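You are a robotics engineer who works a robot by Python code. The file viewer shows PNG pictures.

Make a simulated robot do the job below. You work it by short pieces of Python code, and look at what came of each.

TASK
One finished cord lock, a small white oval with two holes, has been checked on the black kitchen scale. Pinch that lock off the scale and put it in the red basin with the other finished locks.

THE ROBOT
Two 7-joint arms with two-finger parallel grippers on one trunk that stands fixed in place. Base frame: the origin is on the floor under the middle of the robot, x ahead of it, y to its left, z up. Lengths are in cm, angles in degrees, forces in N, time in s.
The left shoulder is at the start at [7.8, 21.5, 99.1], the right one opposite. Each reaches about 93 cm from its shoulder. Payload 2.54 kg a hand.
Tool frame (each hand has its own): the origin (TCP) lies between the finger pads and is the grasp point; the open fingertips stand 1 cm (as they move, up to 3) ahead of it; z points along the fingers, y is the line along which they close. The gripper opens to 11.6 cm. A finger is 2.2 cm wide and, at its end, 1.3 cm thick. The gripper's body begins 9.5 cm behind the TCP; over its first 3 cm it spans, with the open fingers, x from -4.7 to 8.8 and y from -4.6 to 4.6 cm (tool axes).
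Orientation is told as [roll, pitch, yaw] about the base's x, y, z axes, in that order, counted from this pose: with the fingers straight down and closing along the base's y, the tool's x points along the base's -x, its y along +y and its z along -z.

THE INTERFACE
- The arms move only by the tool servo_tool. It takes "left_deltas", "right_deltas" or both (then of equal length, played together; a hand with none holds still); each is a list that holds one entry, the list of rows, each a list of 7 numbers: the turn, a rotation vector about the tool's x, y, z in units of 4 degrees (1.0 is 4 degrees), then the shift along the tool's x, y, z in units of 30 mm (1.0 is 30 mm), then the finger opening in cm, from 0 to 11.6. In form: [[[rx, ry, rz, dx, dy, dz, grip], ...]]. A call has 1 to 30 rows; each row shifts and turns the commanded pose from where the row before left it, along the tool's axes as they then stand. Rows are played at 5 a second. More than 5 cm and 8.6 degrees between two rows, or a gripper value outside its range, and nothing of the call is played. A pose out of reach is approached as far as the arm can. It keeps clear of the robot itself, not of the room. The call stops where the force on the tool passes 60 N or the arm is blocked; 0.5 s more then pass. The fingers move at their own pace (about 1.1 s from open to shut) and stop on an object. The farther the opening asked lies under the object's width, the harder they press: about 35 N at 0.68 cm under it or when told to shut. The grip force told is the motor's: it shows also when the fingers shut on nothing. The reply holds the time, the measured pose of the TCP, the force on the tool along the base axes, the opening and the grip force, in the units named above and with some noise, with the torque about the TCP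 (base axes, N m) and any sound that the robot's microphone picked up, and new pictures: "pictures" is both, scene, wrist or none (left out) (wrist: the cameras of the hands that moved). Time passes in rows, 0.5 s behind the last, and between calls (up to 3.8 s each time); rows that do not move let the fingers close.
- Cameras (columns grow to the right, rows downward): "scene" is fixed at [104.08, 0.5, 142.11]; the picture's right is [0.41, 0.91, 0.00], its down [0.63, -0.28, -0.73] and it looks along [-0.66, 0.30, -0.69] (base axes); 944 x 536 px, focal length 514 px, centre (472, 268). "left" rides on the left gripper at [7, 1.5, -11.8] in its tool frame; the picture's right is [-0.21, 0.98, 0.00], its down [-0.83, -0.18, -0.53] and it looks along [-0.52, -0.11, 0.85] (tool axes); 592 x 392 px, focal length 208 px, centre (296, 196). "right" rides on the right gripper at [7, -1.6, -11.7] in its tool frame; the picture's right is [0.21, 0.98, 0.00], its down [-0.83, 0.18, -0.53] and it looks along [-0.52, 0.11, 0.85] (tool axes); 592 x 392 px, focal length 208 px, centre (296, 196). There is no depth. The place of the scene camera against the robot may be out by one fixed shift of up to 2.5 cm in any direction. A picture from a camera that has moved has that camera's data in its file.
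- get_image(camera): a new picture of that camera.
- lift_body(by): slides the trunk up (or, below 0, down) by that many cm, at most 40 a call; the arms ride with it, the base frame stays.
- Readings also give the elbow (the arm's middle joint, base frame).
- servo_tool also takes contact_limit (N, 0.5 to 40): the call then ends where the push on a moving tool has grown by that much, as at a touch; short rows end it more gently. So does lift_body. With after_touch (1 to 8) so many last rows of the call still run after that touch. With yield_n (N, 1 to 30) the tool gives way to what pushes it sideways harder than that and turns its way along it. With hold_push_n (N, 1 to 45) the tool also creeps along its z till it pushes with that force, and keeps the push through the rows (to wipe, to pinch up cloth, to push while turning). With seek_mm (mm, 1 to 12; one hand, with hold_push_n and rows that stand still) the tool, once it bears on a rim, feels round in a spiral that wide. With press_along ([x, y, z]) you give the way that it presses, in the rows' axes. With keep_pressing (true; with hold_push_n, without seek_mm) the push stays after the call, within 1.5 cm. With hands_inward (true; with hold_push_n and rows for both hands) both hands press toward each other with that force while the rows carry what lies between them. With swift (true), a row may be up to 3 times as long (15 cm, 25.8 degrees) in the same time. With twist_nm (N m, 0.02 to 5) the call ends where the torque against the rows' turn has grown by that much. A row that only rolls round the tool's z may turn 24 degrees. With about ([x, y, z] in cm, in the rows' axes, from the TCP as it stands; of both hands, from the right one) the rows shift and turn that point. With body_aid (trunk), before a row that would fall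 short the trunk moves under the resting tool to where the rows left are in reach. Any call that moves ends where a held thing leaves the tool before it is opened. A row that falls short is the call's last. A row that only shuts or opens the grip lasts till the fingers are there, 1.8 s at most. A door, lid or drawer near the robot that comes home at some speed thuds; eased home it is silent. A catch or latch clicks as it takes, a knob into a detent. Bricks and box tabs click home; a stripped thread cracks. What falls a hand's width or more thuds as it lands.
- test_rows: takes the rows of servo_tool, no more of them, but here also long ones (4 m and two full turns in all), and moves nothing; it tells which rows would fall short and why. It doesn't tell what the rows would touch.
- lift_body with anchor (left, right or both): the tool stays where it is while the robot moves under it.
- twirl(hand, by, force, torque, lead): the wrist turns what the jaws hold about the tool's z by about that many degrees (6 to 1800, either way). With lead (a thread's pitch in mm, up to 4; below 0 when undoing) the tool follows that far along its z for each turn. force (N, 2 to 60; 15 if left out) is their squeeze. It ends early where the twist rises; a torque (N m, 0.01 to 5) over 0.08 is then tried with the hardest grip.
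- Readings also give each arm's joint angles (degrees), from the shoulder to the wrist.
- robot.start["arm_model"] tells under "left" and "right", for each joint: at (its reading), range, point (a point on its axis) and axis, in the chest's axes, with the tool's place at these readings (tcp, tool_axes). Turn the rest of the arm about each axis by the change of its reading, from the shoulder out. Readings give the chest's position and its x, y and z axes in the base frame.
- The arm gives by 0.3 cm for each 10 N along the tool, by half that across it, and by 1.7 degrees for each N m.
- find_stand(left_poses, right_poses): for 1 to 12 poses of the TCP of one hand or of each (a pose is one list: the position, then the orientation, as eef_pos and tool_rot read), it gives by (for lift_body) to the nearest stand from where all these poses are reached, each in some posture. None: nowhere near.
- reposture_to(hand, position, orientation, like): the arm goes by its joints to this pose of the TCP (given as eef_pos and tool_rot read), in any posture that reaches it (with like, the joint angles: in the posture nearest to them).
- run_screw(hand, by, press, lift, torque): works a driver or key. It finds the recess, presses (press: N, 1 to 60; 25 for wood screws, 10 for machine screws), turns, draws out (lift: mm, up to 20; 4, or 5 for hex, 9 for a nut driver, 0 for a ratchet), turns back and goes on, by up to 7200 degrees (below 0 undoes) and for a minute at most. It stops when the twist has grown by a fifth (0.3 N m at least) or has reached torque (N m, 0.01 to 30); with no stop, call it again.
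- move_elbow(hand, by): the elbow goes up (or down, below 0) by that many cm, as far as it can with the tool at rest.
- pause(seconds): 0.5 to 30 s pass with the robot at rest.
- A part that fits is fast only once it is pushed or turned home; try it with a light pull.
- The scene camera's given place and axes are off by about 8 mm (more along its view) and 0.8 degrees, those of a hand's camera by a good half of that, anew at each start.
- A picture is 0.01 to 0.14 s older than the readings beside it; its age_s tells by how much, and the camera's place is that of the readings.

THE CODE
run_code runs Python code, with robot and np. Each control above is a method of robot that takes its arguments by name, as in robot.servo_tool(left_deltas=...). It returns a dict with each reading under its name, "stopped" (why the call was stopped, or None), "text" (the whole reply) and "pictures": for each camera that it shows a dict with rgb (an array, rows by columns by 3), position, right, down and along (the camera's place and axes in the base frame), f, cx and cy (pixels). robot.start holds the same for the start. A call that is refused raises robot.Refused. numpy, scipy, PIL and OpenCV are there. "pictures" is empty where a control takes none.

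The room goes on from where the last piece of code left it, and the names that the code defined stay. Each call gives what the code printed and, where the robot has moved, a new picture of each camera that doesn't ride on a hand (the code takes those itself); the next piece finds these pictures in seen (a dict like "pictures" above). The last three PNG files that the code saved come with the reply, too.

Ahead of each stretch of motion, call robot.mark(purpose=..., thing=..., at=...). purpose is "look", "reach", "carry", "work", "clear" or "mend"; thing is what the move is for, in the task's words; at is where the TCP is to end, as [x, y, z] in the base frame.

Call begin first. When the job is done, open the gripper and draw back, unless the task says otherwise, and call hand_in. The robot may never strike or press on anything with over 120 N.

Request:
begin()

```text
The code runs in /workdir/runs/start0.
clock: 0.0
left_eef_pos: [38.55, 40.02, 104.31]
left_tool_rot: [0.0, 0.0, -0.1]
left_contact_force: [-0.1, -0.8, 1.2]
left_torque: [-0.01, -0.03, 0.02]
left_grip_width: 11.58
left_grip_force: 0.0
left_joint angles: [6.3, 122.7, 18.3, 103.2, 128.6, -103.5, 21.6]
left_elbow: [7.7, 50.75, 118.4]
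right_eef_pos: [40.3, 5.75, 101.94]
right_tool_rot: [0.0, -0.1, 0.0]
right_contact_force: [0.4, 1.5, 0.4]
right_torque: [-0.01, -0.01, 0.01]
right_grip_width: 11.6
right_grip_force: 0.0
right_joint angles: [115.8, 11.4, -74.7, 94.2, 117.9, -106.8, 90.5]
right_elbow: [38.89, -27.01, 114.68]
trunk travel left (down, up): [-22.8, 6.1]
chest position: [4.68, -0.04, 99.2]
chest axes: [[1.0, 0.0004, 0.0], [-0.0004, 1.0, 0.0], [0.0, 0.0, 1.0]]
at 0 s; pictures: scene
```

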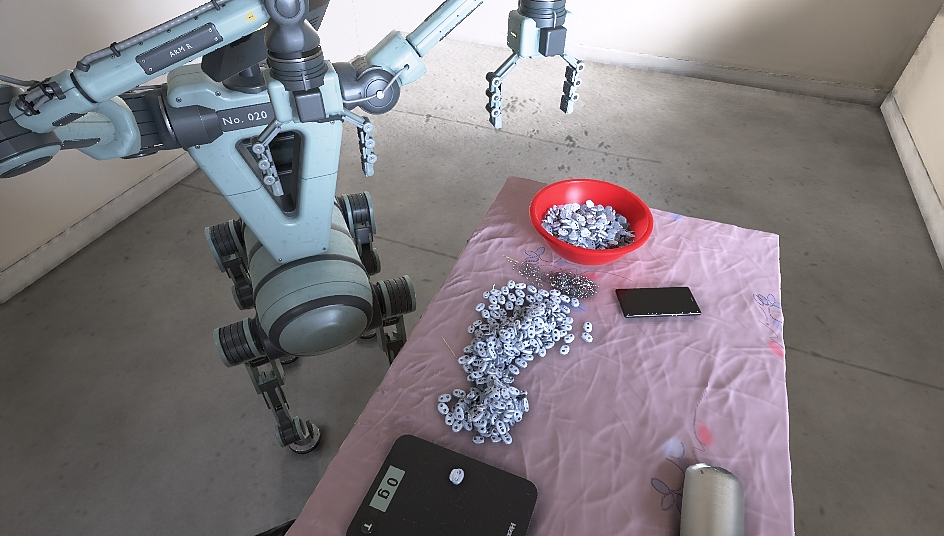

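```python
from PIL import Image
import json
print(robot.start.keys())
print(robot.start['text'])
P={}
for c in ['scene','left','right']:
    r=robot.get_image(camera=c)
    p=r['pictures'][c]; P[c]=p
    print(c,{k:v for k,v in p.items() if k!='rgb'})
    im=Image.fromarray(p['rgb'])
    if c!='scene': im.resize((1184,784),Image.LANCZOS).save(c+'.png')
im=Image.fromarray(P['scene']['rgb']).crop((330,400,570,536)).resize((1440,816),Image.LANCZOS).save('s.png')
print(robot.start['arm_model'])
```

```text
dict_keys(['stopped', 'text', 'clock', 'left_eef_pos', 'left_tool_rot', 'left_contact_force', 'left_torque', 'left_grip_width', 'left_grip_force', 'left_joint angles', 'left_elbow', 'right_eef_pos', 'right_tool_rot', 'right_contact_force', 'right_torque', 'right_grip_width', 'right_grip_force', 'right_joint angles', 'right_elbow', 'trunk travel left (down, up)', 'chest position', 'chest axes', 'pictures', 'arm_model'])
clock: 0.0
left_eef_pos: [38.55, 40.02, 104.31]
left_tool_rot: [0.0, 0.0, -0.1]
left_contact_force: [-0.1, -0.8, 1.2]
left_torque: [-0.01, -0.03, 0.02]
left_grip_width: 11.58
left_grip_force: 0.0
left_joint angles: [6.3, 122.7, 18.3, 103.2, 128.6, -103.5, 21.6]
left_elbow: [7.7, 50.75, 118.4]
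right_eef_pos: [40.3, 5.75, 101.94]
right_tool_rot: [0.0, -0.1, 0.0]
right_contact_force: [0.4, 1.5, 0.4]
right_torque: [-0.01, -0.01, 0.01]
right_grip_width: 11.6
right_grip_force: 0.0
right_joint angles: [115.8, 11.4, -74.7, 94.2, 117.9, -106.8, 90.5]
right_elbow: [38.89, -27.01, 114.68]
trunk travel left (down, up): [-22.8, 6.1]
chest position: [4.68, -0.04, 99.2]
chest axes: [[1.0, 0.0004, 0.0], [-0.0004, 1.0, 0.0], [0.0, 0.0, 1.0]]
scene {'position': array([104.08,   0.5 , 142.11]), 'right': array([0.4098, 0.9122, 0.    ]), 'down': array([ 0.6276, -0.282 , -0.7257]), 'along': array([-0.6619,  0.2974, -0.6881]), 'f': 514.2, 'cx': 472.0, 'cy': 268.0, 'age_s': 0.018}
left {'position': array([ 31.63,  41.57, 115.99]), 'right': array([ 2.159e-01,  9.764e-01, -8.000e-04]), 'down': array([ 0.8257, -0.1821,  0.534 ]), 'along': array([ 0.5212, -0.1159, -0.8455]), 'f': 207.7, 'cx': 296.0, 'cy': 196.0, 'age_s': 0.034}
right {'position': array([ 33.32,   4.34, 113.6 ]), 'right': array([-2.150e-01,  9.766e-01,  7.000e-04]), 'down': array([0.8256, 0.1814, 0.5343]), 'along': array([ 0.5217,  0.1154, -0.8454]), 'f': 207.7, 'cx': 296.0, 'cy': 196.0, 'age_s': 0.03}
{'left': {'at': [6.25, 122.71, 18.32, 103.17, 128.61, -103.54, 21.56], 'range': [[-66.0, 170.0], [-23.0, 147.0], [-147.0, 147.0], [2.0, 144.0], [-164.0, 164.0], [-115.0, 115.0], [-172.0, 172.0]], 'point': [[3.0, 15.06, 0.0], [3.0, 21.5, 0.0], [2.38, 30.33, 5.64], [2.77, 50.61, 19.53], [12.91, 48.28, 23.3], [33.82, 40.03, 28.71], [33.82, 40.03, 23.21]], 'axis': [[0.0, -1.0, 0.0], [0.9941, 0.0, 0.1089], [0.0588, -0.8414, -0.5372], [0.3994, 0.513, -0.7598], [-0.9042, 0.3571, -0.2341], [-0.3673, -0.9301, 0.0001], [0.0, 0.0001, 1.0]], 'slides': [False, False, False, False, False, False, False], 'tcp': [33.82, 40.03, 5.21], 'tool_axes':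 [[-1.0, -0.0002, 0.0], [-0.0002, 1.0, -0.0001], [0.0, -0.0001, -1.0]]}, 'right': {'at': [115.76, 11.44, -74.66, 94.2, 117.88, -106.79, 90.46], 'range': [[-66.0, 170.0], [-23.0, 147.0], [-147.0, 147.0], [2.0, 144.0], [-164.0, 164.0], [-115.0, 115.0], [-172.0, 172.0]], 'point': [[3.0, -15.06, 0.0], [3.0, -21.5, 0.0], [12.27, -23.58, 4.47], [34.01, -26.55, 15.55], [35.7, -16.39, 19.6], [35.52, 5.74, 26.28], [35.53, 5.74, 20.78]], 'axis': [[0.0, -1.0, 0.0], [0.4347, 0.0, -0.9006], [0.8827, -0.1983, 0.426], [-0.4664, -0.2592, 0.8457], [-0.0076, 0.9572, 0.2892], [1.0, 0.0076, 0.0008], [0.0008, 0.0004, -1.0]], 'slides': [False, False, False, False, False, False, False], 'tcp': [35.54, 5.75, 2.78], 'tool_axes': [[-1.0, 0.0004, -0.0008], [0.0004, 1.0, 0.0004], [0.0008, 0.0004, -1.0]]}}
at 0 s; pictures: left.png, right.png, s.png
```

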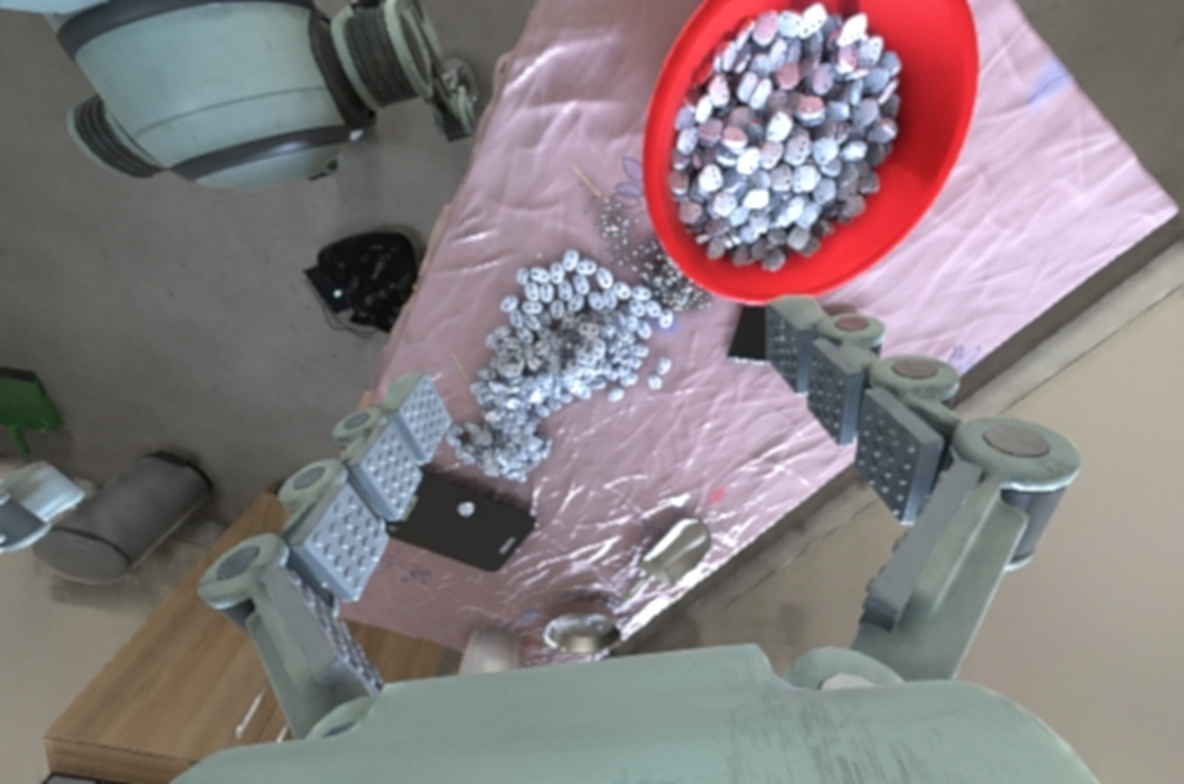

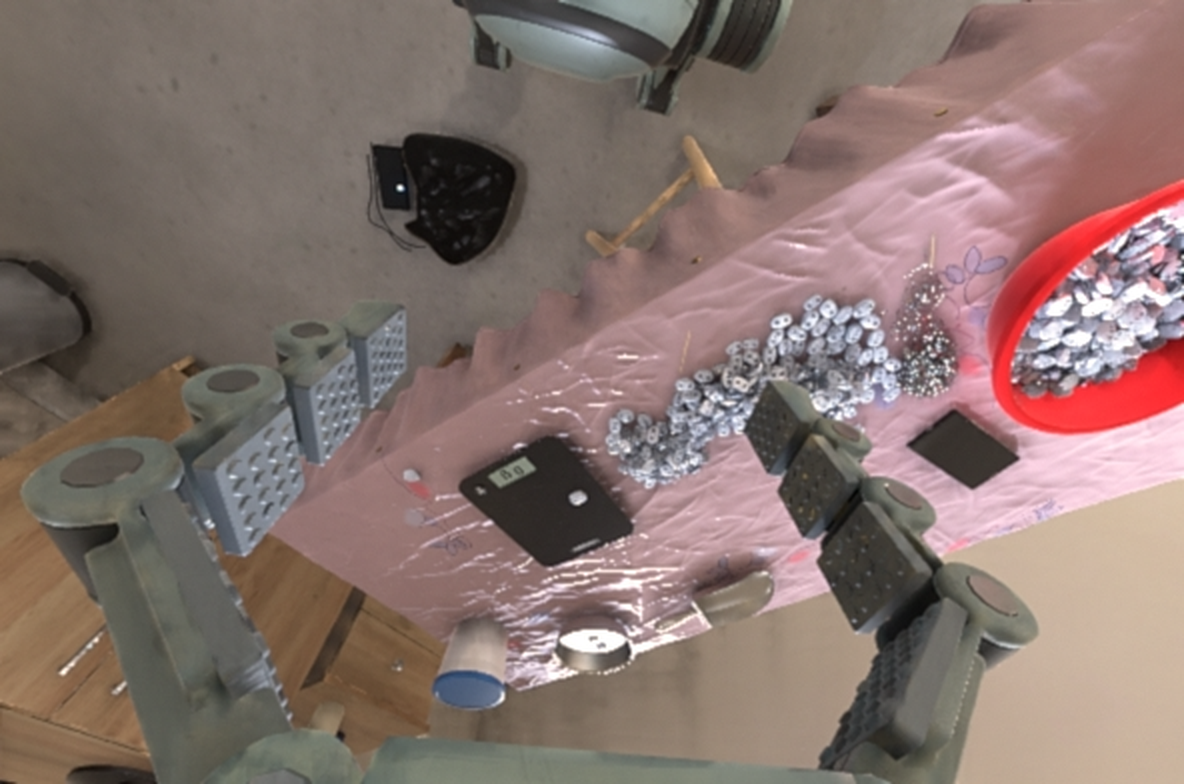

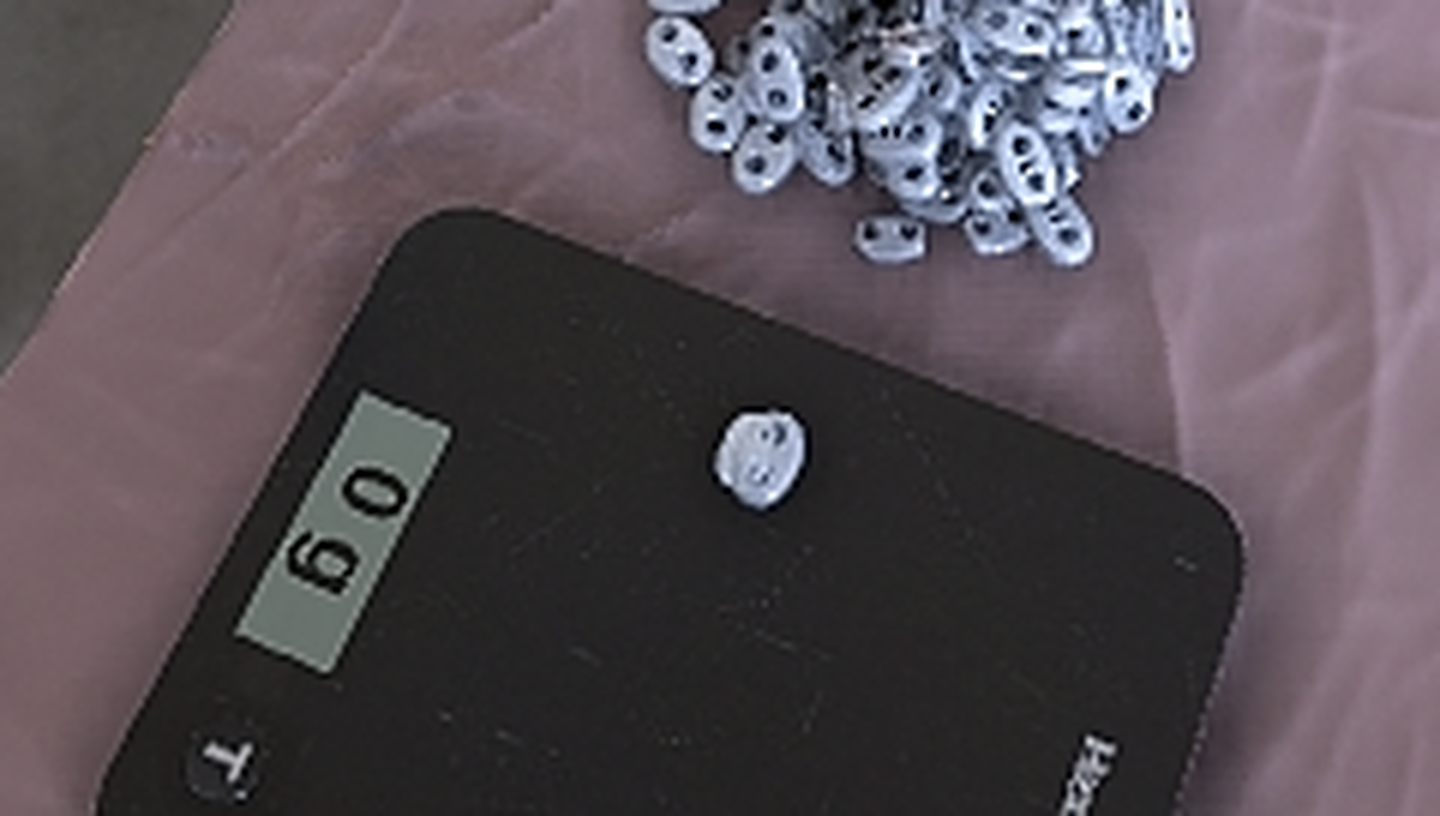

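```python
import cv2
from scipy.spatial.transform import Rotation as Rot
from scipy.optimize import least_squares
def ray(p,u,v):
    d=np.array(p['along'])+np.array(p['right'])*(u-p['cx'])/p['f']+np.array(p['down'])*(v-p['cy'])/p['f']
    return np.array(p['position']),d/np.linalg.norm(d)
def proj(p,X):
    d=np.array(X)-p['position']; z=d@p['along']
    return np.stack([p['cx']+p['f']*(d@p['right'])/z,p['cy']+p['f']*(d@p['down'])/z],-1)
def tri(obs):
    A=np.zeros((3,3));b=np.zeros(3)
    for p,u,v in obs:
        o,d=ray(p,u,v);M=np.eye(3)-np.outer(d,d);A+=M;b+=M@o
    X=np.linalg.solve(A,b)
    return X,[np.round(proj(p,X)-[u,v],1) for p,u,v in obs]
def onz(p,u,v,z):
    o,d=ray(p,u,v);return o+d*(z-o[2])/d[2]
def blob(p,u,v,r,th=None):
    g=p['rgb'].astype(float).mean(2)
    u0,v0=int(u-r),int(v-r)
    s=g[v0:v0+2*r+1,u0:u0+2*r+1]
    th=th or (np.percentile(s,15)+s.max())/2
    m=s>th
    from scipy.ndimage import binary_fill_holes
    m=binary_fill_holes(m)
    ys,xs=np.nonzero(m)
    return xs.mean()+u0+.5,ys.mean()+v0+.5,m.sum()
ob={'scene':blob(P['scene'],457,476,12),'left':blob(P['left'],233,254,7),'right':blob(P['right'],288,248,7)}
print(ob)
print(tri([(P[c],*ob[c][:2]) for c in ob]))
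for a,b in [('scene','left'),('scene','right'),('left','right')]:
    print(a,b,tri([(P[c],*ob[c][:2]) for c in (a,b)]))
def crop(p,box,s,name):
    Image.fromarray(p['rgb']).crop(box).resize(((box[2]-box[0])*s,(box[3]-box[1])*s),Image.BICUBIC).save(name)
crop(P['scene'],(500,160,720,330),5,'s.png')
crop(P['left'],(300,0,520,200),5,'left.png')
crop(P['right'],(420,70,592,260),5,'right.png')
```

```text
{'scene': (np.float64(457.0426829268293), np.float64(475.8841463414634), np.int64(164)), 'left': (np.float64(233.44871794871796), np.float64(254.42307692307693), np.int64(39)), 'right': (np.float64(289.05263157894734), np.float64(249.26315789473685), np.int64(38))}
(array([74.89970203, 11.95344385, 72.93372853]), [array([3.9, 1.7]), array([-2.5,  1.9]), array([ 1.4, -2.3])])
scene left (array([74.55310044, 12.12799038, 72.40793176]), [array([4.1, 0.6]), array([-1.9, -0.3])])
scene right (array([74.85811141, 11.49981881, 73.85459101]), [array([ 0.6, -0.3]), array([-0.3, -0.1])])
left right (array([76.24033962, 11.92523196, 71.75899036]), [array([0.1, 1.9]), array([ 0.4, -2.1])])
at 0 s; pictures: s.png, left.png, right.png
```

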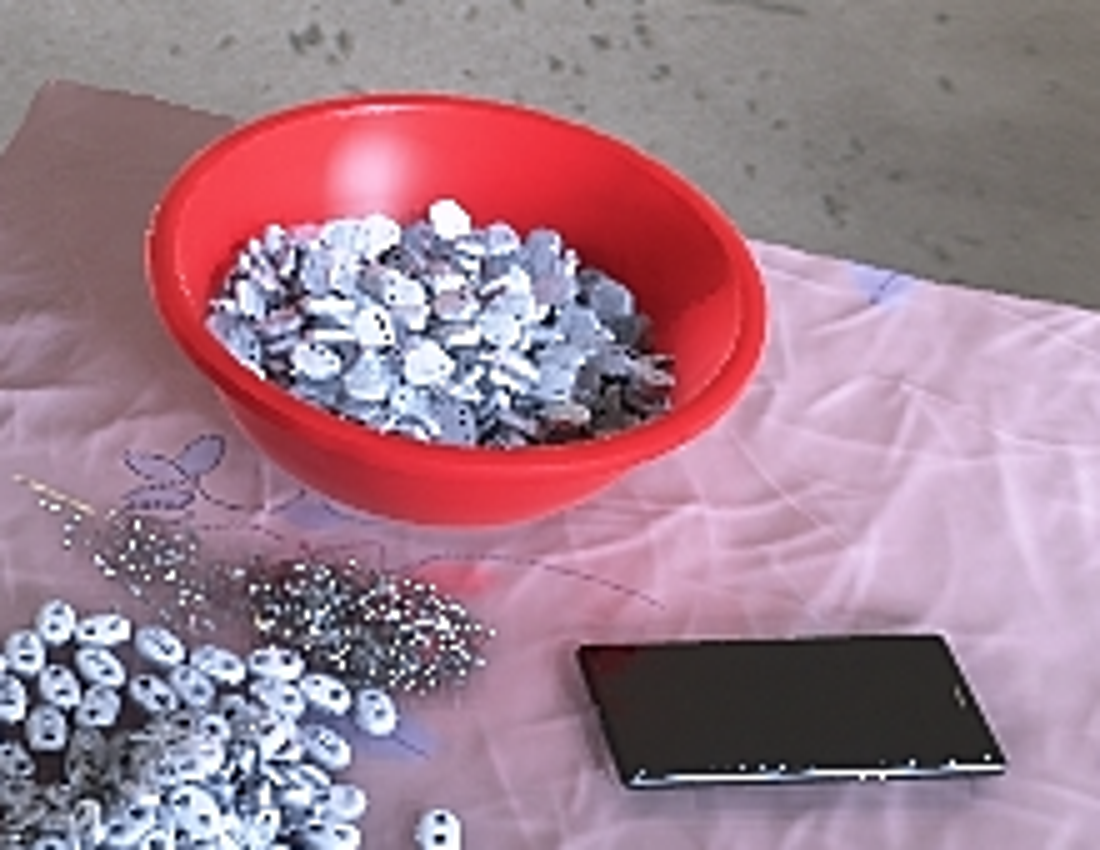

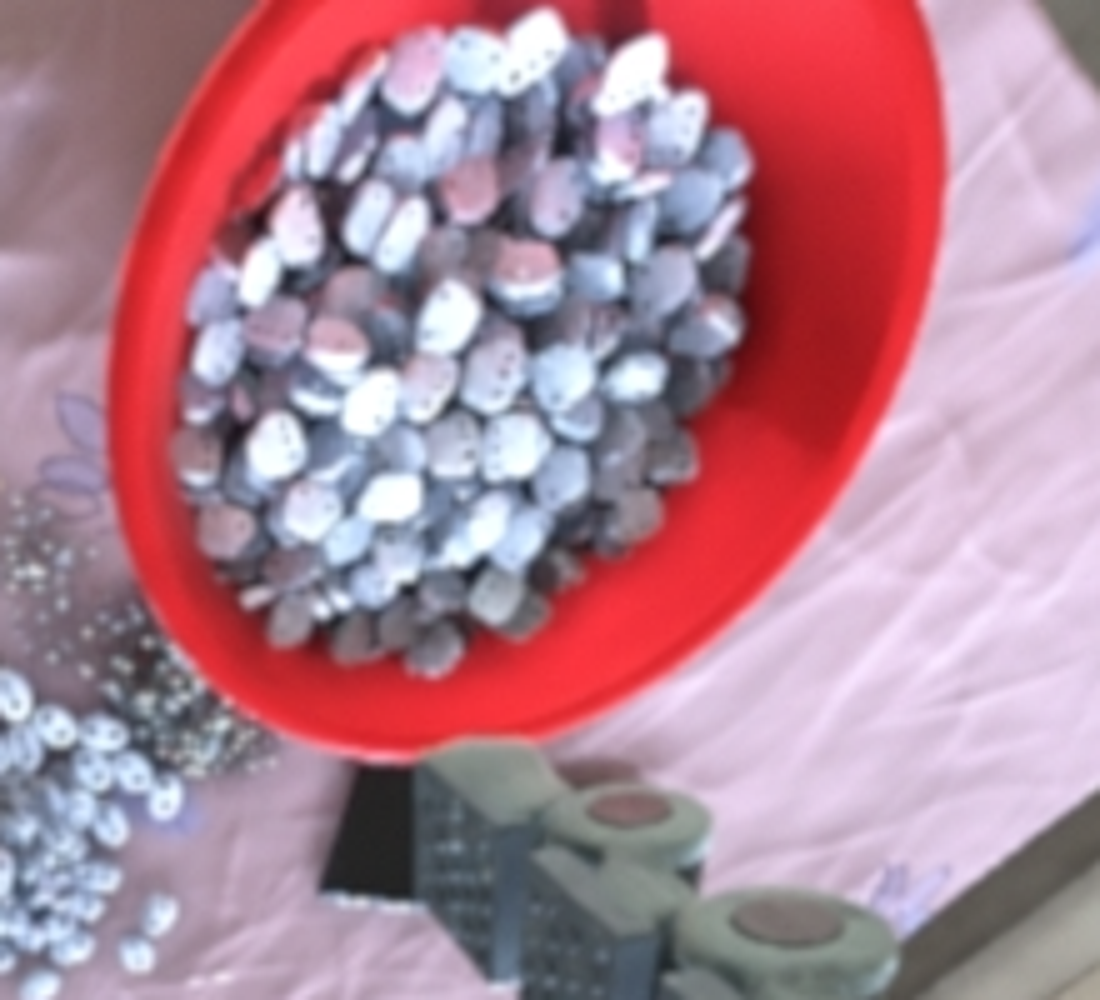

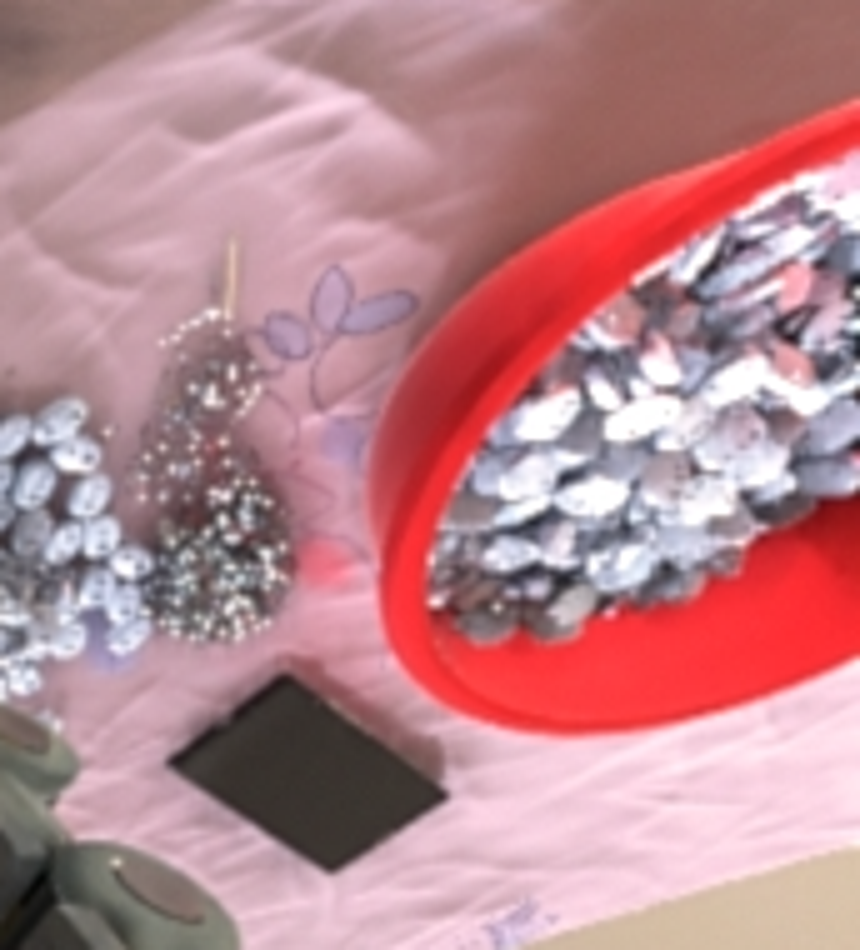

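```python
S=lambda u,v:(P['scene'],500+u/5,160+v/5)
L=lambda u,v:(P['left'],300+u/5,v/5)
R_=lambda u,v:(P['right'],420+u/5,70+v/5)
for a,b in [((579,648),(287,674)),((940,633),(448,795)),((1004,768),(333,872)),((630,782),(167,765))]:
    print('phone',tri([S(*a),R_(*b)]))
print('phone',tri([S(630,782),L(320,890)]), tri([R_(167,765),L(320,890)]))
pts=[S(*q) for q in [(147,255),(200,155),(300,105),(400,93),(500,100),(600,133),(700,192),(766,300),(735,390),(650,455)]]+[L(*q) for q in [(108,400),(130,230),(200,85),(260,0),(917,0),(946,170),(915,350),(820,530),(690,660),(540,735),(400,762),(250,720),(150,600)]]+[R_(*q) for q in [(383,600),(430,697),(560,735),(700,715),(850,660),(850,103)]]
def res(x): return [np.linalg.norm(onz(p,u,v,x[2])[:2]-x[:2])-x[3] for p,u,v in pts]
s=least_squares(res,[40,57,80,13]);print(s.x,np.round(s.fun,1))
for a,b in [((450,218),(632,75)),((378,232),(535,48)),((372,325),(372,402)),((315,360),(277,445)),((425,365),(390,497)),((397,290),(447,317))]:
    print('heap',tri([S(*a),L(*b)]))
for yaw in (0,-30,30):
  for h in ('left','right'):
    try: print(h,yaw,robot.find_stand(**{h+'_poses':[[75,12,73,0,0,yaw],[75,12,85,0,0,yaw],[40,55,84,0,0,yaw+30]]})['text'])
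    except Exception as e: print(e)
crop(P['scene'],(440,460,474,492),28,'s.png')
crop(P['right'],(276,236,302,262),30,'right.png')
crop(P['left'],(220,241,246,267),30,'left.png')
```

```text
phone (array([52.36716342, 54.30442671, 71.10853461]), [array([ 0.9, -1.4]), array([-1.7, -0.4])])
phone (array([57.35549078, 67.65657041, 71.18818125]), [array([ 1.2, -2.1]), array([-2.4, -0.7])])
phone (array([63.63130648, 65.34923402, 71.12720664]), [array([ 1.9, -3.1]), array([-3.1, -1. ])])
phone (array([58.79389462, 51.9751294 , 71.12644298]), [array([ 1.1, -1.6]), array([-1.7, -0.5])])
phone (array([58.32284154, 52.65677352, 69.98824321]), [array([ 1.3, -0.4]), array([-1. , -0.3])]) (array([58.60254159, 52.77650673, 70.65372167]), [array([ 0.3, -1.7]), array([0.3, 1.8])])
[37.07910733 57.45311608 77.73247801 12.66383895] [ 0.  -0.3 -0.2 -0.3 -0.2 -0.5 -0.5 -0.3 -0.2  0.4 -0.1  0.3  0.3  0.4
  0.2  0.1  0.1  0.  -0.2 -0.5 -0.3 -0.1 -0.2 -0.3 -0.   0.4  0.7  1.
  0.3]
heap (array([29.59035542, 62.94002656, 73.29354233]), [array([-0. ,  0.1]), array([ 0.1, -0. ])])
heap (array([28.18165059, 60.25987789, 72.39916565]), [array([ 0.2, -0. ]), array([-0.2, -0.1])])
heap (array([36.69713058, 54.10683947, 75.29396744]), [array([ 0.4, -0.1]), array([-0.4, -0.1])])
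heap (array([37.3793467 , 50.94505961, 74.98531876]), [array([0.2, 0. ]), array([-0.2, -0.1])])
heap (array([39.85155122, 54.64067094, 75.35655299]), [array([ 0.4, -0.1]), array([-0.5, -0.1])])
heap (array([34.74557226, 56.67693768, 74.92915761]), [array([ 0.5, -0.1]), array([-0.6, -0.1])])
left 0 by: None
right 0 by: None
left -30 by: None
right -30 by: None
left 30 by: None
right 30 by: None
at 0 s; pictures: scene, s.png, right.png, left.png
```

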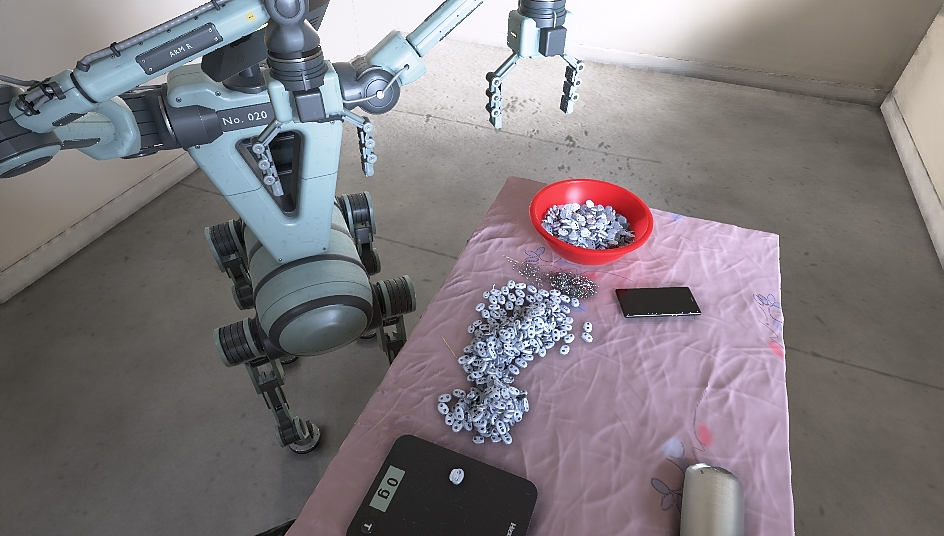

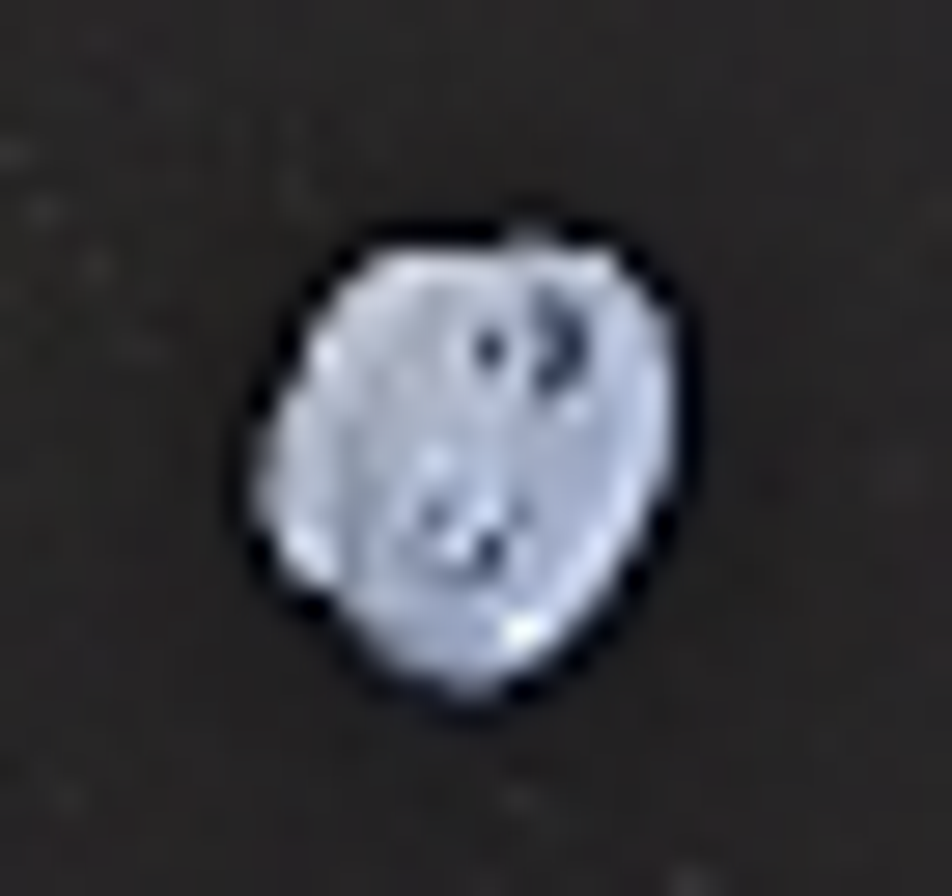

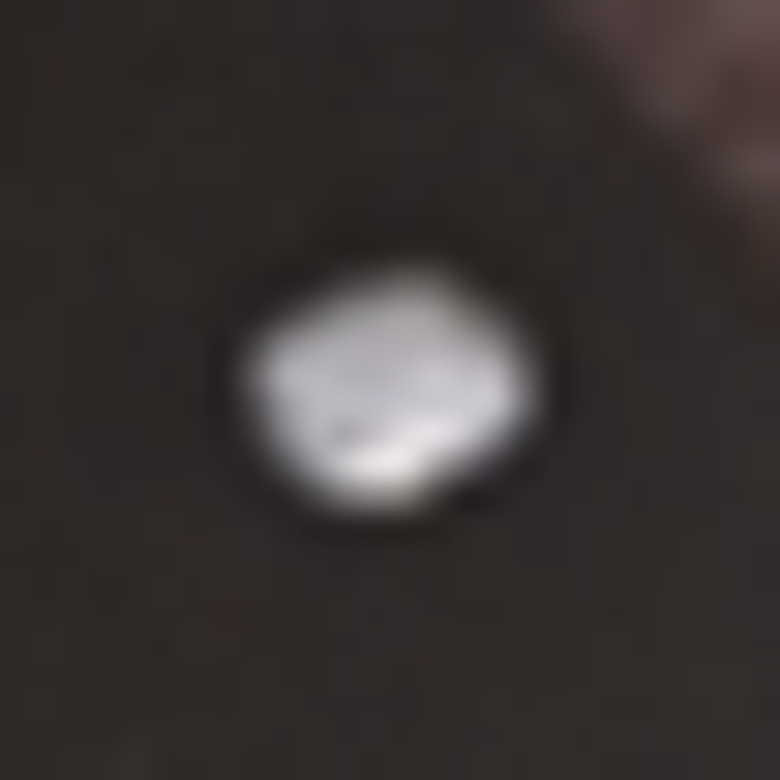

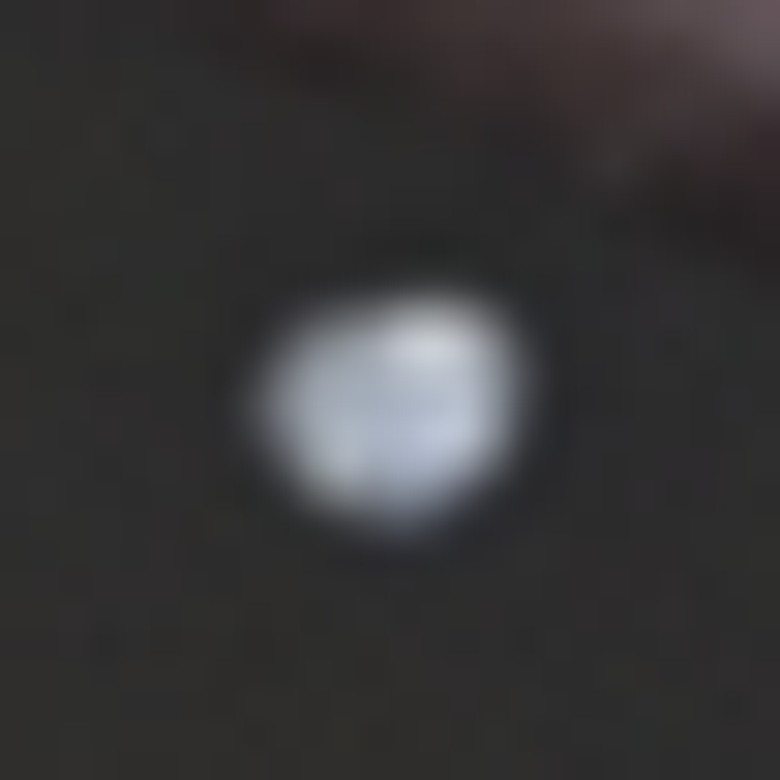

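```python
def Z(u,v,z=73): return onz(P['scene'],440+u/28,460+v/28,z)
h1,h2=Z(530,345),Z(470,530);print(h1,h2,np.degrees(np.arctan2(*(h1-h2)[[1,0]])))
def ortho(p,c,z,half=2.5,n=800):
    # up = +x, left = +y
    a=np.linspace(half,-half,n);X,Y=np.meshgrid(c[0]+a,c[1]+a,indexing='ij')
    uv=proj(p,np.stack([X,Y,np.full_like(X,z)],-1)).astype(np.float32)-.5
    return cv2.remap(p['rgb'],uv[...,0],uv[...,1],cv2.INTER_CUBIC)
ims=[robot.get_image(camera='scene')['pictures']['scene']['rgb'].astype(float) for i in range(6)]
pa=dict(P['scene']);pa['rgb']=np.mean(ims,0).astype(np.uint8)
c=onz(pa,*ob['scene'][:2],73);print(c)
Image.fromarray(ortho(pa,c,73,2)).save('s.png')
Image.fromarray(ortho(pa,[60,30],72,45,900)).save('top.png')
for h in ('left','right'):
  for pitch in (0,-5,-10,-15,-20,-30):
    print(h,pitch,[robot.find_stand(**{h+'_poses':[[75,12,73.5,0,pitch,yaw]]})['text'] for yaw in (-30,0,30)])
print(robot.find_stand(left_poses=[[38,56,80,0,0,0]])['text'],robot.find_stand(right_poses=[[38,56,80,0,-40,60]])['text'])
```

```text
[74.1463562  11.97674228 73.        ] [74.87513484 11.34764211 73.        ] 139.19840880736564
[74.50006153 11.54479345 73.        ]
left 0 ['by: None', 'by: None', 'by: None']
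left -5 ['by: None', 'by: None', 'by: None']
left -10 ['by: 0.0', 'by: 0.0', 'by: 0.0']
left -15 ['by: 0.0', 'by: 0.0', 'by: 0.0']
left -20 ['by: 0.0', 'by: 0.0', 'by: 0.0']
left -30 ['by: 0.0', 'by: 0.0', 'by: 0.0']
right 0 ['by: None', 'by: None', 'by: None']
right -5 ['by: None', 'by: None', 'by: None']
right -10 ['by: None', 'by: None', 'by: None']
right -15 ['by: None', 'by: None', 'by: None']
right -20 ['by: None', 'by: None', 'by: None']
right -30 ['by: None', 'by: 0.0', 'by: 0.0']
by: 0.0 by: None
at 0 s; pictures: scene, s.png, top.png
```

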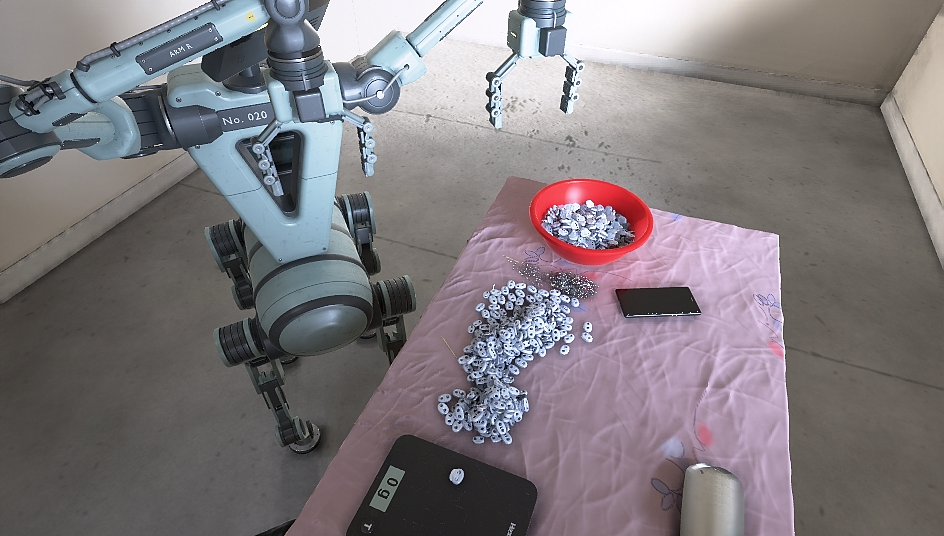

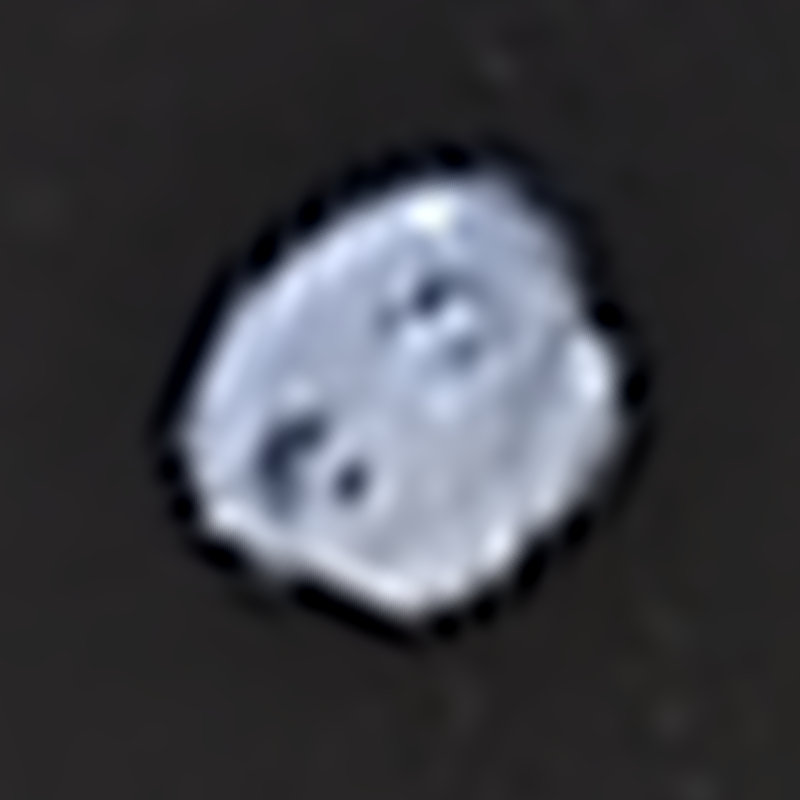

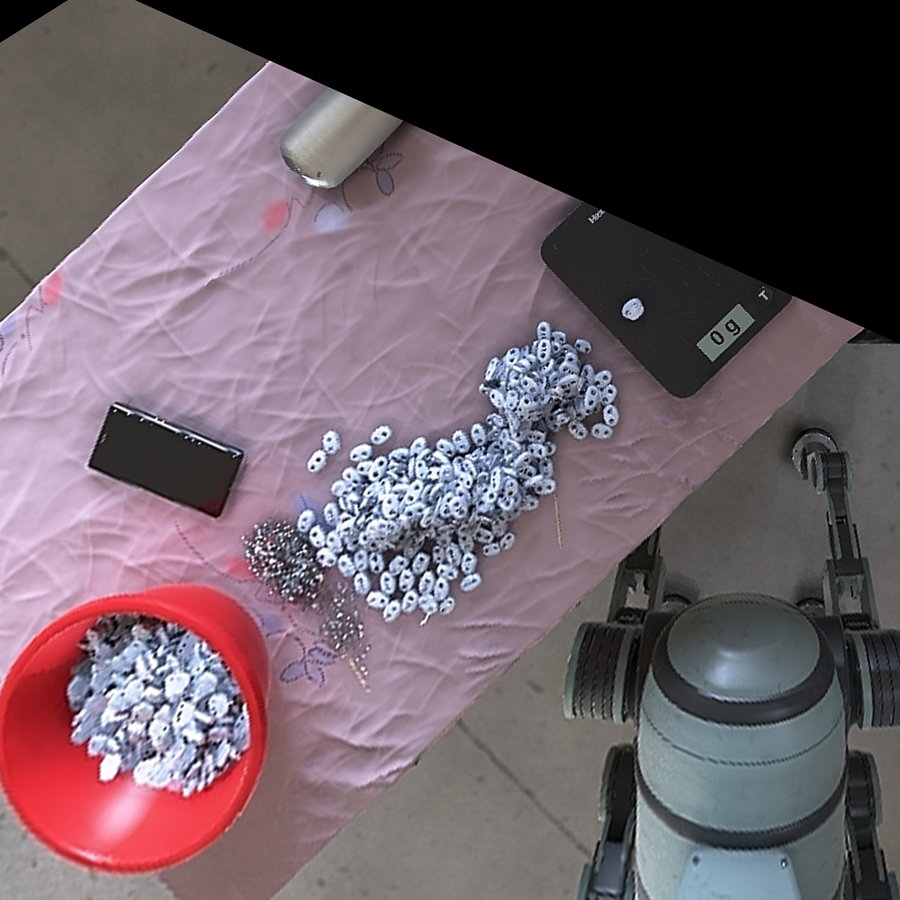

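```python
from scipy.spatial.transform import Slerp
from scipy.interpolate import CubicSpline
R0=np.diag([-1.,1,-1])
def RM(rpy): return Rot.from_euler('xyz',rpy,degrees=True).as_matrix()@R0
def rows_from(p0,Ra,poses):
    rows=[];p=np.array(p0,float);R=Ra
    for q,Q,g in poses:
        rv=Rot.from_matrix(R.T@Q).as_rotvec(degrees=True)/4
        d=R.T@(np.array(q)-p)/3
        rows.append([*map(float,rv),*map(float,d),float(g)]);p=np.array(q,float);R=Q
    return rows
def bez(ctrl,t):
    c=[np.array(x,float) for x in ctrl]
    while len(c)>1: c=[(1-t)*a+t*b for a,b in zip(c,c[1:])]
    return c[0]
def path(ctrl,rpy0,rpy1,g0,g1,n,ease=True):
    ts=np.linspace(0,1,400);pts=np.array([bez(ctrl,t) for t in ts])
    s=np.r_[0,np.cumsum(np.linalg.norm(np.diff(pts,axis=0),axis=1))];s/=s[-1]
    sl=Slerp([0,1],Rot.from_matrix([RM(rpy0),RM(rpy1)]))
    out=[]
    for i in range(1,n+1):
        u=i/n; u=(1-np.cos(np.pi*u))/2 if ease else u
        out.append((bez(ctrl,np.interp(u,s,ts)),sl(u).as_matrix(),g0+(g1-g0)*u))
    return rows_from(ctrl[0],RM(rpy0),out)
st=robot.start
lock=np.array([75,11.8,72.7])
for pitch in (-8,-10,-12,-14,-16):
    rpy=[0,pitch,-41];z=RM(rpy)[:,2]
    g=lock-3*z; pre=g-8*z
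    rows=path([st['left_eef_pos'],[62,24,100],pre-6*z,pre],st['left_tool_rot'],rpy,11.6,3.6,18)+path([pre,g],rpy,rpy,3.6,3.6,5)
    print(pitch,g,pre,robot.test_rows(left_deltas=[rows])['text'])
```

```text
-8 [74.68489418 12.07391731 75.67080421] [73.844612   12.80436346 83.59294876] left hand would fall short: row 12, 13, 14, 15, 16, 20, 22 (row 12: joint 1, 2 at its end (1 is at the shoulder); short by 2.2 cm and 2.0 degrees; another posture of the arm reaches the last pose; with body_aid the robot looks for a place from which the rows are in reach)
-10 [74.60683817 12.14177036 75.65442326] [73.55840662 13.053158   83.53288528] left hand would fall short: row 12, 13, 14, 15, 16, 20, 22 (row 12: joint 1, 2 at its end (1 is at the shoulder); short by 1.0 cm and 1.0 degrees; another posture of the arm reaches the last pose; with body_aid the robot looks for a place from which the rows are in reach)
-12 [74.52926117 12.20920703 75.6344428 ] [73.27395761 13.30042576 83.45962361] left hand would fall short: row 13, 14, 15, 16, 20, 21, 22 (row 13: joint 1, 2 at its end (1 is at the shoulder); short by 3.2 cm and 3.0 degrees; another posture of the arm reaches the last pose; with body_aid the robot looks for a place from which the rows are in reach)
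-14 [74.45225768 12.27614513 75.61088718] [72.9916115  13.54586548 83.37325299] left hand would fall short: row 13, 14, 15, 16, 19, 20, 21, 22 (row 13: joint 1, 2 at its end (1 is at the shoulder); short by 1.4 cm and 1.0 degrees; another posture of the arm reaches the last pose; with body_aid the robot looks for a place from which the rows are in reach)
-16 [74.37592154 12.34250313 75.58378509] [72.71171232 13.78917814 83.27387866] left hand would fall short: row 14, 15, 16, 19, 20, 21, 22 (row 14: joint 1, 2 at its end (1 is at the shoulder); short by 3.0 cm and 3.0 degrees; another posture of the arm reaches the last pose; with body_aid the robot looks for a place from which the rows are in reach)
at 0 s; pictures: scene
```

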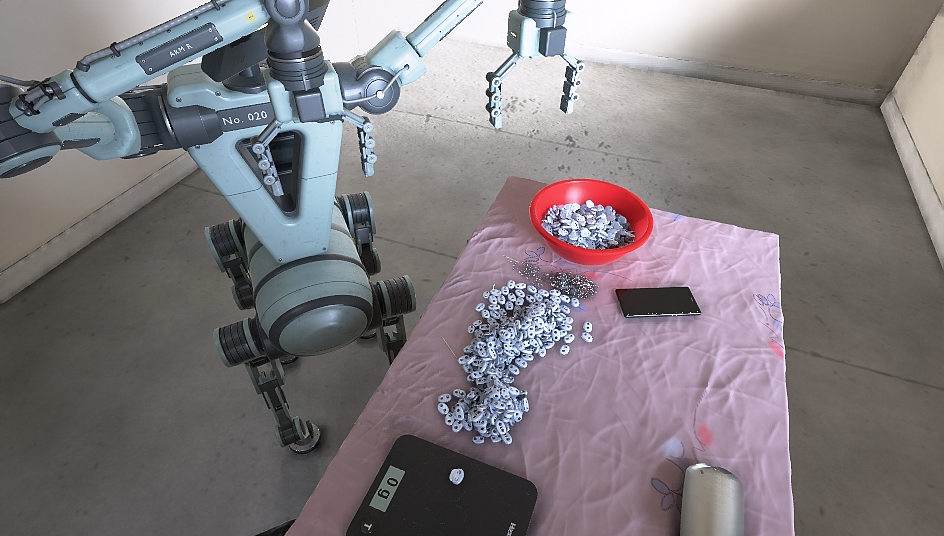

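```python
AM=st['arm_model']['left'];chest=np.array(st['chest position'])
lo,hi=np.array(AM['range']).T
def fk(q,AM=AM):
    R=np.eye(3);t=np.zeros(3);pts=[]
    for i in range(7):
        p=np.array(AM['point'][i]);a=np.array(AM['axis'][i]);a=a/np.linalg.norm(a)
        pts.append(R@p+t+chest)
        Ri=Rot.from_rotvec(a*np.radians(q[i]-AM['at'][i])).as_matrix()
        t=R@(p-Ri@p)+t;R=R@Ri
    return R@AM['tcp']+t+chest,R@np.array(AM['tool_axes']).T,np.array(pts)
def ik(p,R,q0,w=0.002):
    def f(q):
        a,b,_=fk(q);return np.r_[a-p,Rot.from_matrix(b@R.T).as_rotvec(degrees=True)*.5,w*(q-q0)]
    s=least_squares(f,np.clip(q0,lo+.1,hi-.1),bounds=(lo,hi));return s.x,np.linalg.norm(s.fun[:6])
np.set_printoptions(precision=1,suppress=True,linewidth=160)
q0=np.array(AM['at'])
rng=np.random.default_rng(0)
for pitch in (-10,-14):
    rpy=[0,pitch,-41];z=RM(rpy)[:,2];g=lock-3*z;pre=g-8*z
    sols=[]
    for k in range(30):
        q,e=ik(pre,RM(rpy),rng.uniform(lo,hi))
        if e<.1: sols.append(q)
    for q in sorted(sols,key=lambda q:q[2]): print(pitch,q,fk(q)[2][3],ik(g,RM(rpy),q))
```

```text
-10 [ 118.6    9.4 -147.    53.1  -30.5   64.9  157.8] [ 39.   26.1 114.3] (array([ 110.3,    7.7, -147. ,   50.2,  -32.2,   59.3,  157.9]), np.float64(8.949082485339513e-05))
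-10 [ 118.6    9.4 -147.    53.2  -30.5   64.9  157.8] [ 39.   26.1 114.3] (array([ 110.3,    7.7, -147. ,   50.2,  -32.2,   59.3,  157.9]), np.float64(8.997824769454422e-05))
-10 [  79.9   15.   -49.1   53.2   59.4 -103.   -12.5] [41.6 29.  94.5] (array([ 74.3,  13.5, -51. ,  50.2,  57.2, -95.3, -14.1]), np.float64(0.0001003166564979936))
-10 [  78.4   13.6  -44.5   53.2   55.  -104.8  -13.7] [41.6 28.3 93.7] (array([ 72.8,  12.2, -46.4,  50.2,  52.8, -97. , -15.2]), np.float64(0.00010068502003508803))
-10 [  76.8   11.9  -39.6   53.2   50.  -106.7  -15.2] [41.6 27.4 92.8] (array([ 71.3,  10.7, -41.4,  50.2,  48. , -98.7, -16.7]), np.float64(0.00010070717294965917))
-10 [  70.9   -1.1   -9.6   53.2   16.1 -114.7  -28.3] [41.4 20.5 89.6] (array([  65.2,   -1.7,  -10.6,   50.2,   15.1, -106.1,  -29. ]), np.float64(9.864057776380638e-05))
-10 [  70.9   -1.1   -9.5   53.2 -164.   114.7  151.7] [41.4 20.4 89.6] (array([  65.3,   -1.3,  -11.3,   50.2, -164. ,  106. ,  151.4]), np.float64(9.995082702055912e-05))
-10 [  70.9   -1.1   -9.5   53.1 -164.   114.7  151.7] [41.4 20.4 89.6] (array([  65.3,   -1.3,  -11.3,   50.2, -164. ,  106. ,  151.4]), np.float64(9.976384078223812e-05))
-10 [  70.9   -1.1   -9.5   53.1 -164.   114.7  151.7] [41.4 20.4 89.6] (array([  65.3,   -1.3,  -11.3,   50.2, -164. ,  106. ,  151.4]), np.float64(9.966450367052056e-05))
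-10 [ 76.9 -23.   39.9  53.2 138.8 109.5 127.1] [39.9  9.  93.3] (array([ 71.1, -23. ,  40.7,  50.2, 139.9, 101.1, 128.2]), np.float64(9.710981121965449e-05))
-10 [116.6 -23.  140.1  53.2  55.   72.2 122.6] [ 37.6   9.  112.5] (array([108.6, -22.5, 140.7,  50.2,  55.9,  65.9, 123.4]), np.float64(9.986384990016907e-05))
-10 [ 116.7  -23.   140.1   53.2 -125.   -72.2  -57.3] [ 37.6   9.  112.5] (array([ 108.6,  -22.5,  140.7,   50.2, -124.1,  -65.9,  -56.6]), np.float64(0.00010049503696575484))
-10 [116.7 -23.  140.1  53.2  55.   72.2 122.7] [ 37.6   9.  112.5] (array([108.6, -22.5, 140.7,  50.2,  55.9,  65.9, 123.4]), np.float64(0.00010047589057221492))
-10 [116.7 -23.  140.1  53.2  55.   72.2 122.6] [ 37.6   9.  112.5] (array([108.6, -22.5, 140.7,  50.2,  55.9,  65.9, 123.4]), np.float64(0.00010077660311750452))
-10 [ 118.6  -20.6  147.    53.2 -131.8  -69.8  -55.3] [ 37.6  10.2 113.6] (array([ 110.3,  -20.4,  147. ,   50.2, -130.6,  -63.8,  -54.8]), np.float64(9.706455318331998e-05))
-14 [ 121.3   13.1 -147.    60.7  -31.2   58.1  158.5] [ 37.9  28.3 115.6] (array([ 112.3,   10.6, -147. ,   56.3,  -32.3,   52.9,  158.2]), np.float64(0.00011724442723376455))
-14 [ 121.3   13.1 -147.    60.7  -31.2   58.1  158.5] [ 37.9  28.3 115.6] (array([ 112.3,   10.6, -147. ,   56.3,  -32.3,   52.9,  158.2]), np.float64(0.0001173109361107562))
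-14 [ 107.8   23.9 -113.1   60.7  114.   -71.    -8.9] [ 39.1  34.  108.5] (array([ 100.4,   20.5, -114.4,   56.3,  112.4,  -64.9,  -10. ]), np.float64(0.00011758447282704705))
-14 [ 98.2  26.  -93.4  60.8  97.9 -79.8  -6.3] [ 39.7  35.  103.7] (array([ 91.7,  22.6, -95.2,  56.3,  95.7, -73.2,  -7.8]), np.float64(0.00011630575165351781))
-14 [ 90.7  25.5 -78.3  60.7  86.1 -86.8  -6.1] [ 40.1  34.7 100. ] (array([ 84.8,  22.4, -80.3,  56.3,  83.6, -79.8,  -7.8]), np.float64(0.00011681389798723315))
-14 [  81.5   22.1  -58.6   60.7 -109.7   96.   172. ] [40.5 33.  95.3] (array([  76.1,   19.5,  -60.8,   56.3, -112.4,   88.3,  169.9]), np.float64(0.00012005207981938715))
-14 [  81.4   22.1  -58.6   60.7 -109.7   96.   172. ] [40.5 33.  95.3] (array([  76.1,   19.5,  -60.8,   56.3, -112.4,   88.3,  169.9]), np.float64(0.00012016402081949478))
-14 [  69.5    9.2  -24.8   60.7   37.5 -110.4  -18.7] [40.8 26.2 88.8] (array([  64.6,    7.8,  -26.6,   56.3,   35.5, -101.4,  -20.4]), np.float64(0.00012343783523162006))
-14 [  66.8   -0.2   -7.5   60.7   16.9 -115.   -28.3] [40.6 21.1 87.2] (array([  61.8,   -1.1,   -8.7,   56.3,   15.8, -105.6,  -29.3]), np.float64(0.00012038251041657602))
-14 [ 68.4 -15.1  19.2  60.7 163.4 115.  134.6] [39.9 13.  88.4] (array([ 63.1, -15.5,  19.4,  56.3, 163.9, 105.5, 135.2]), np.float64(0.00011777583373991787))
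-14 [ 72.7 -23.   36.2  60.7 144.5 111.  125.7] [39.4  8.9 91. ] (array([ 67.4, -23. ,  37.2,  56.3, 145.8, 101.8, 127.1]), np.float64(0.00011945786683338893))
-14 [ 72.7 -23.   36.2  60.7 144.5 111.  125.7] [39.4  8.9 91. ] (array([ 67.4, -23. ,  37.2,  56.3, 145.8, 101.8, 127.1]), np.float64(0.00011935926178599148))
-14 [120.3 -23.  143.8  60.7  57.1  66.8 117.5] [ 36.7   8.9 114.3] (array([111.6, -22.4, 144.5,  56.3,  58.1,  60.8, 118.5]), np.float64(0.00012530373335110202))
-14 [120.3 -23.  143.8  60.8  57.1  66.8 117.5] [ 36.7   8.9 114.3] (array([111.6, -22.4, 144.5,  56.3,  58.1,  60.8, 118.5]), np.float64(0.00012553793845200176))
-14 [120.3 -23.  143.8  60.8  57.1  66.8 117.5] [ 36.7   8.9 114.3] (array([111.6, -22.4, 144.5,  56.3,  58.1,  60.8, 118.5]), np.float64(0.0001253796366502504))
-14 [ 120.3  -23.   143.8   60.7 -122.9  -66.8  -62.5] [ 36.7   8.9 114.3] (array([ 111.6,  -22.4,  144.5,   56.3, -121.9,  -60.8,  -61.5]), np.float64(0.00012546414513511578))
-14 [121.3 -21.7 147.   60.8  53.9  65.4 118.5] [ 36.7   9.5 114.9] (array([112.3, -21.4, 147. ,  56.3,  55.5,  59.8, 119.3]), np.float64(0.00011971825864570249))
at 0 s; pictures: none, as the robot has not moved
```

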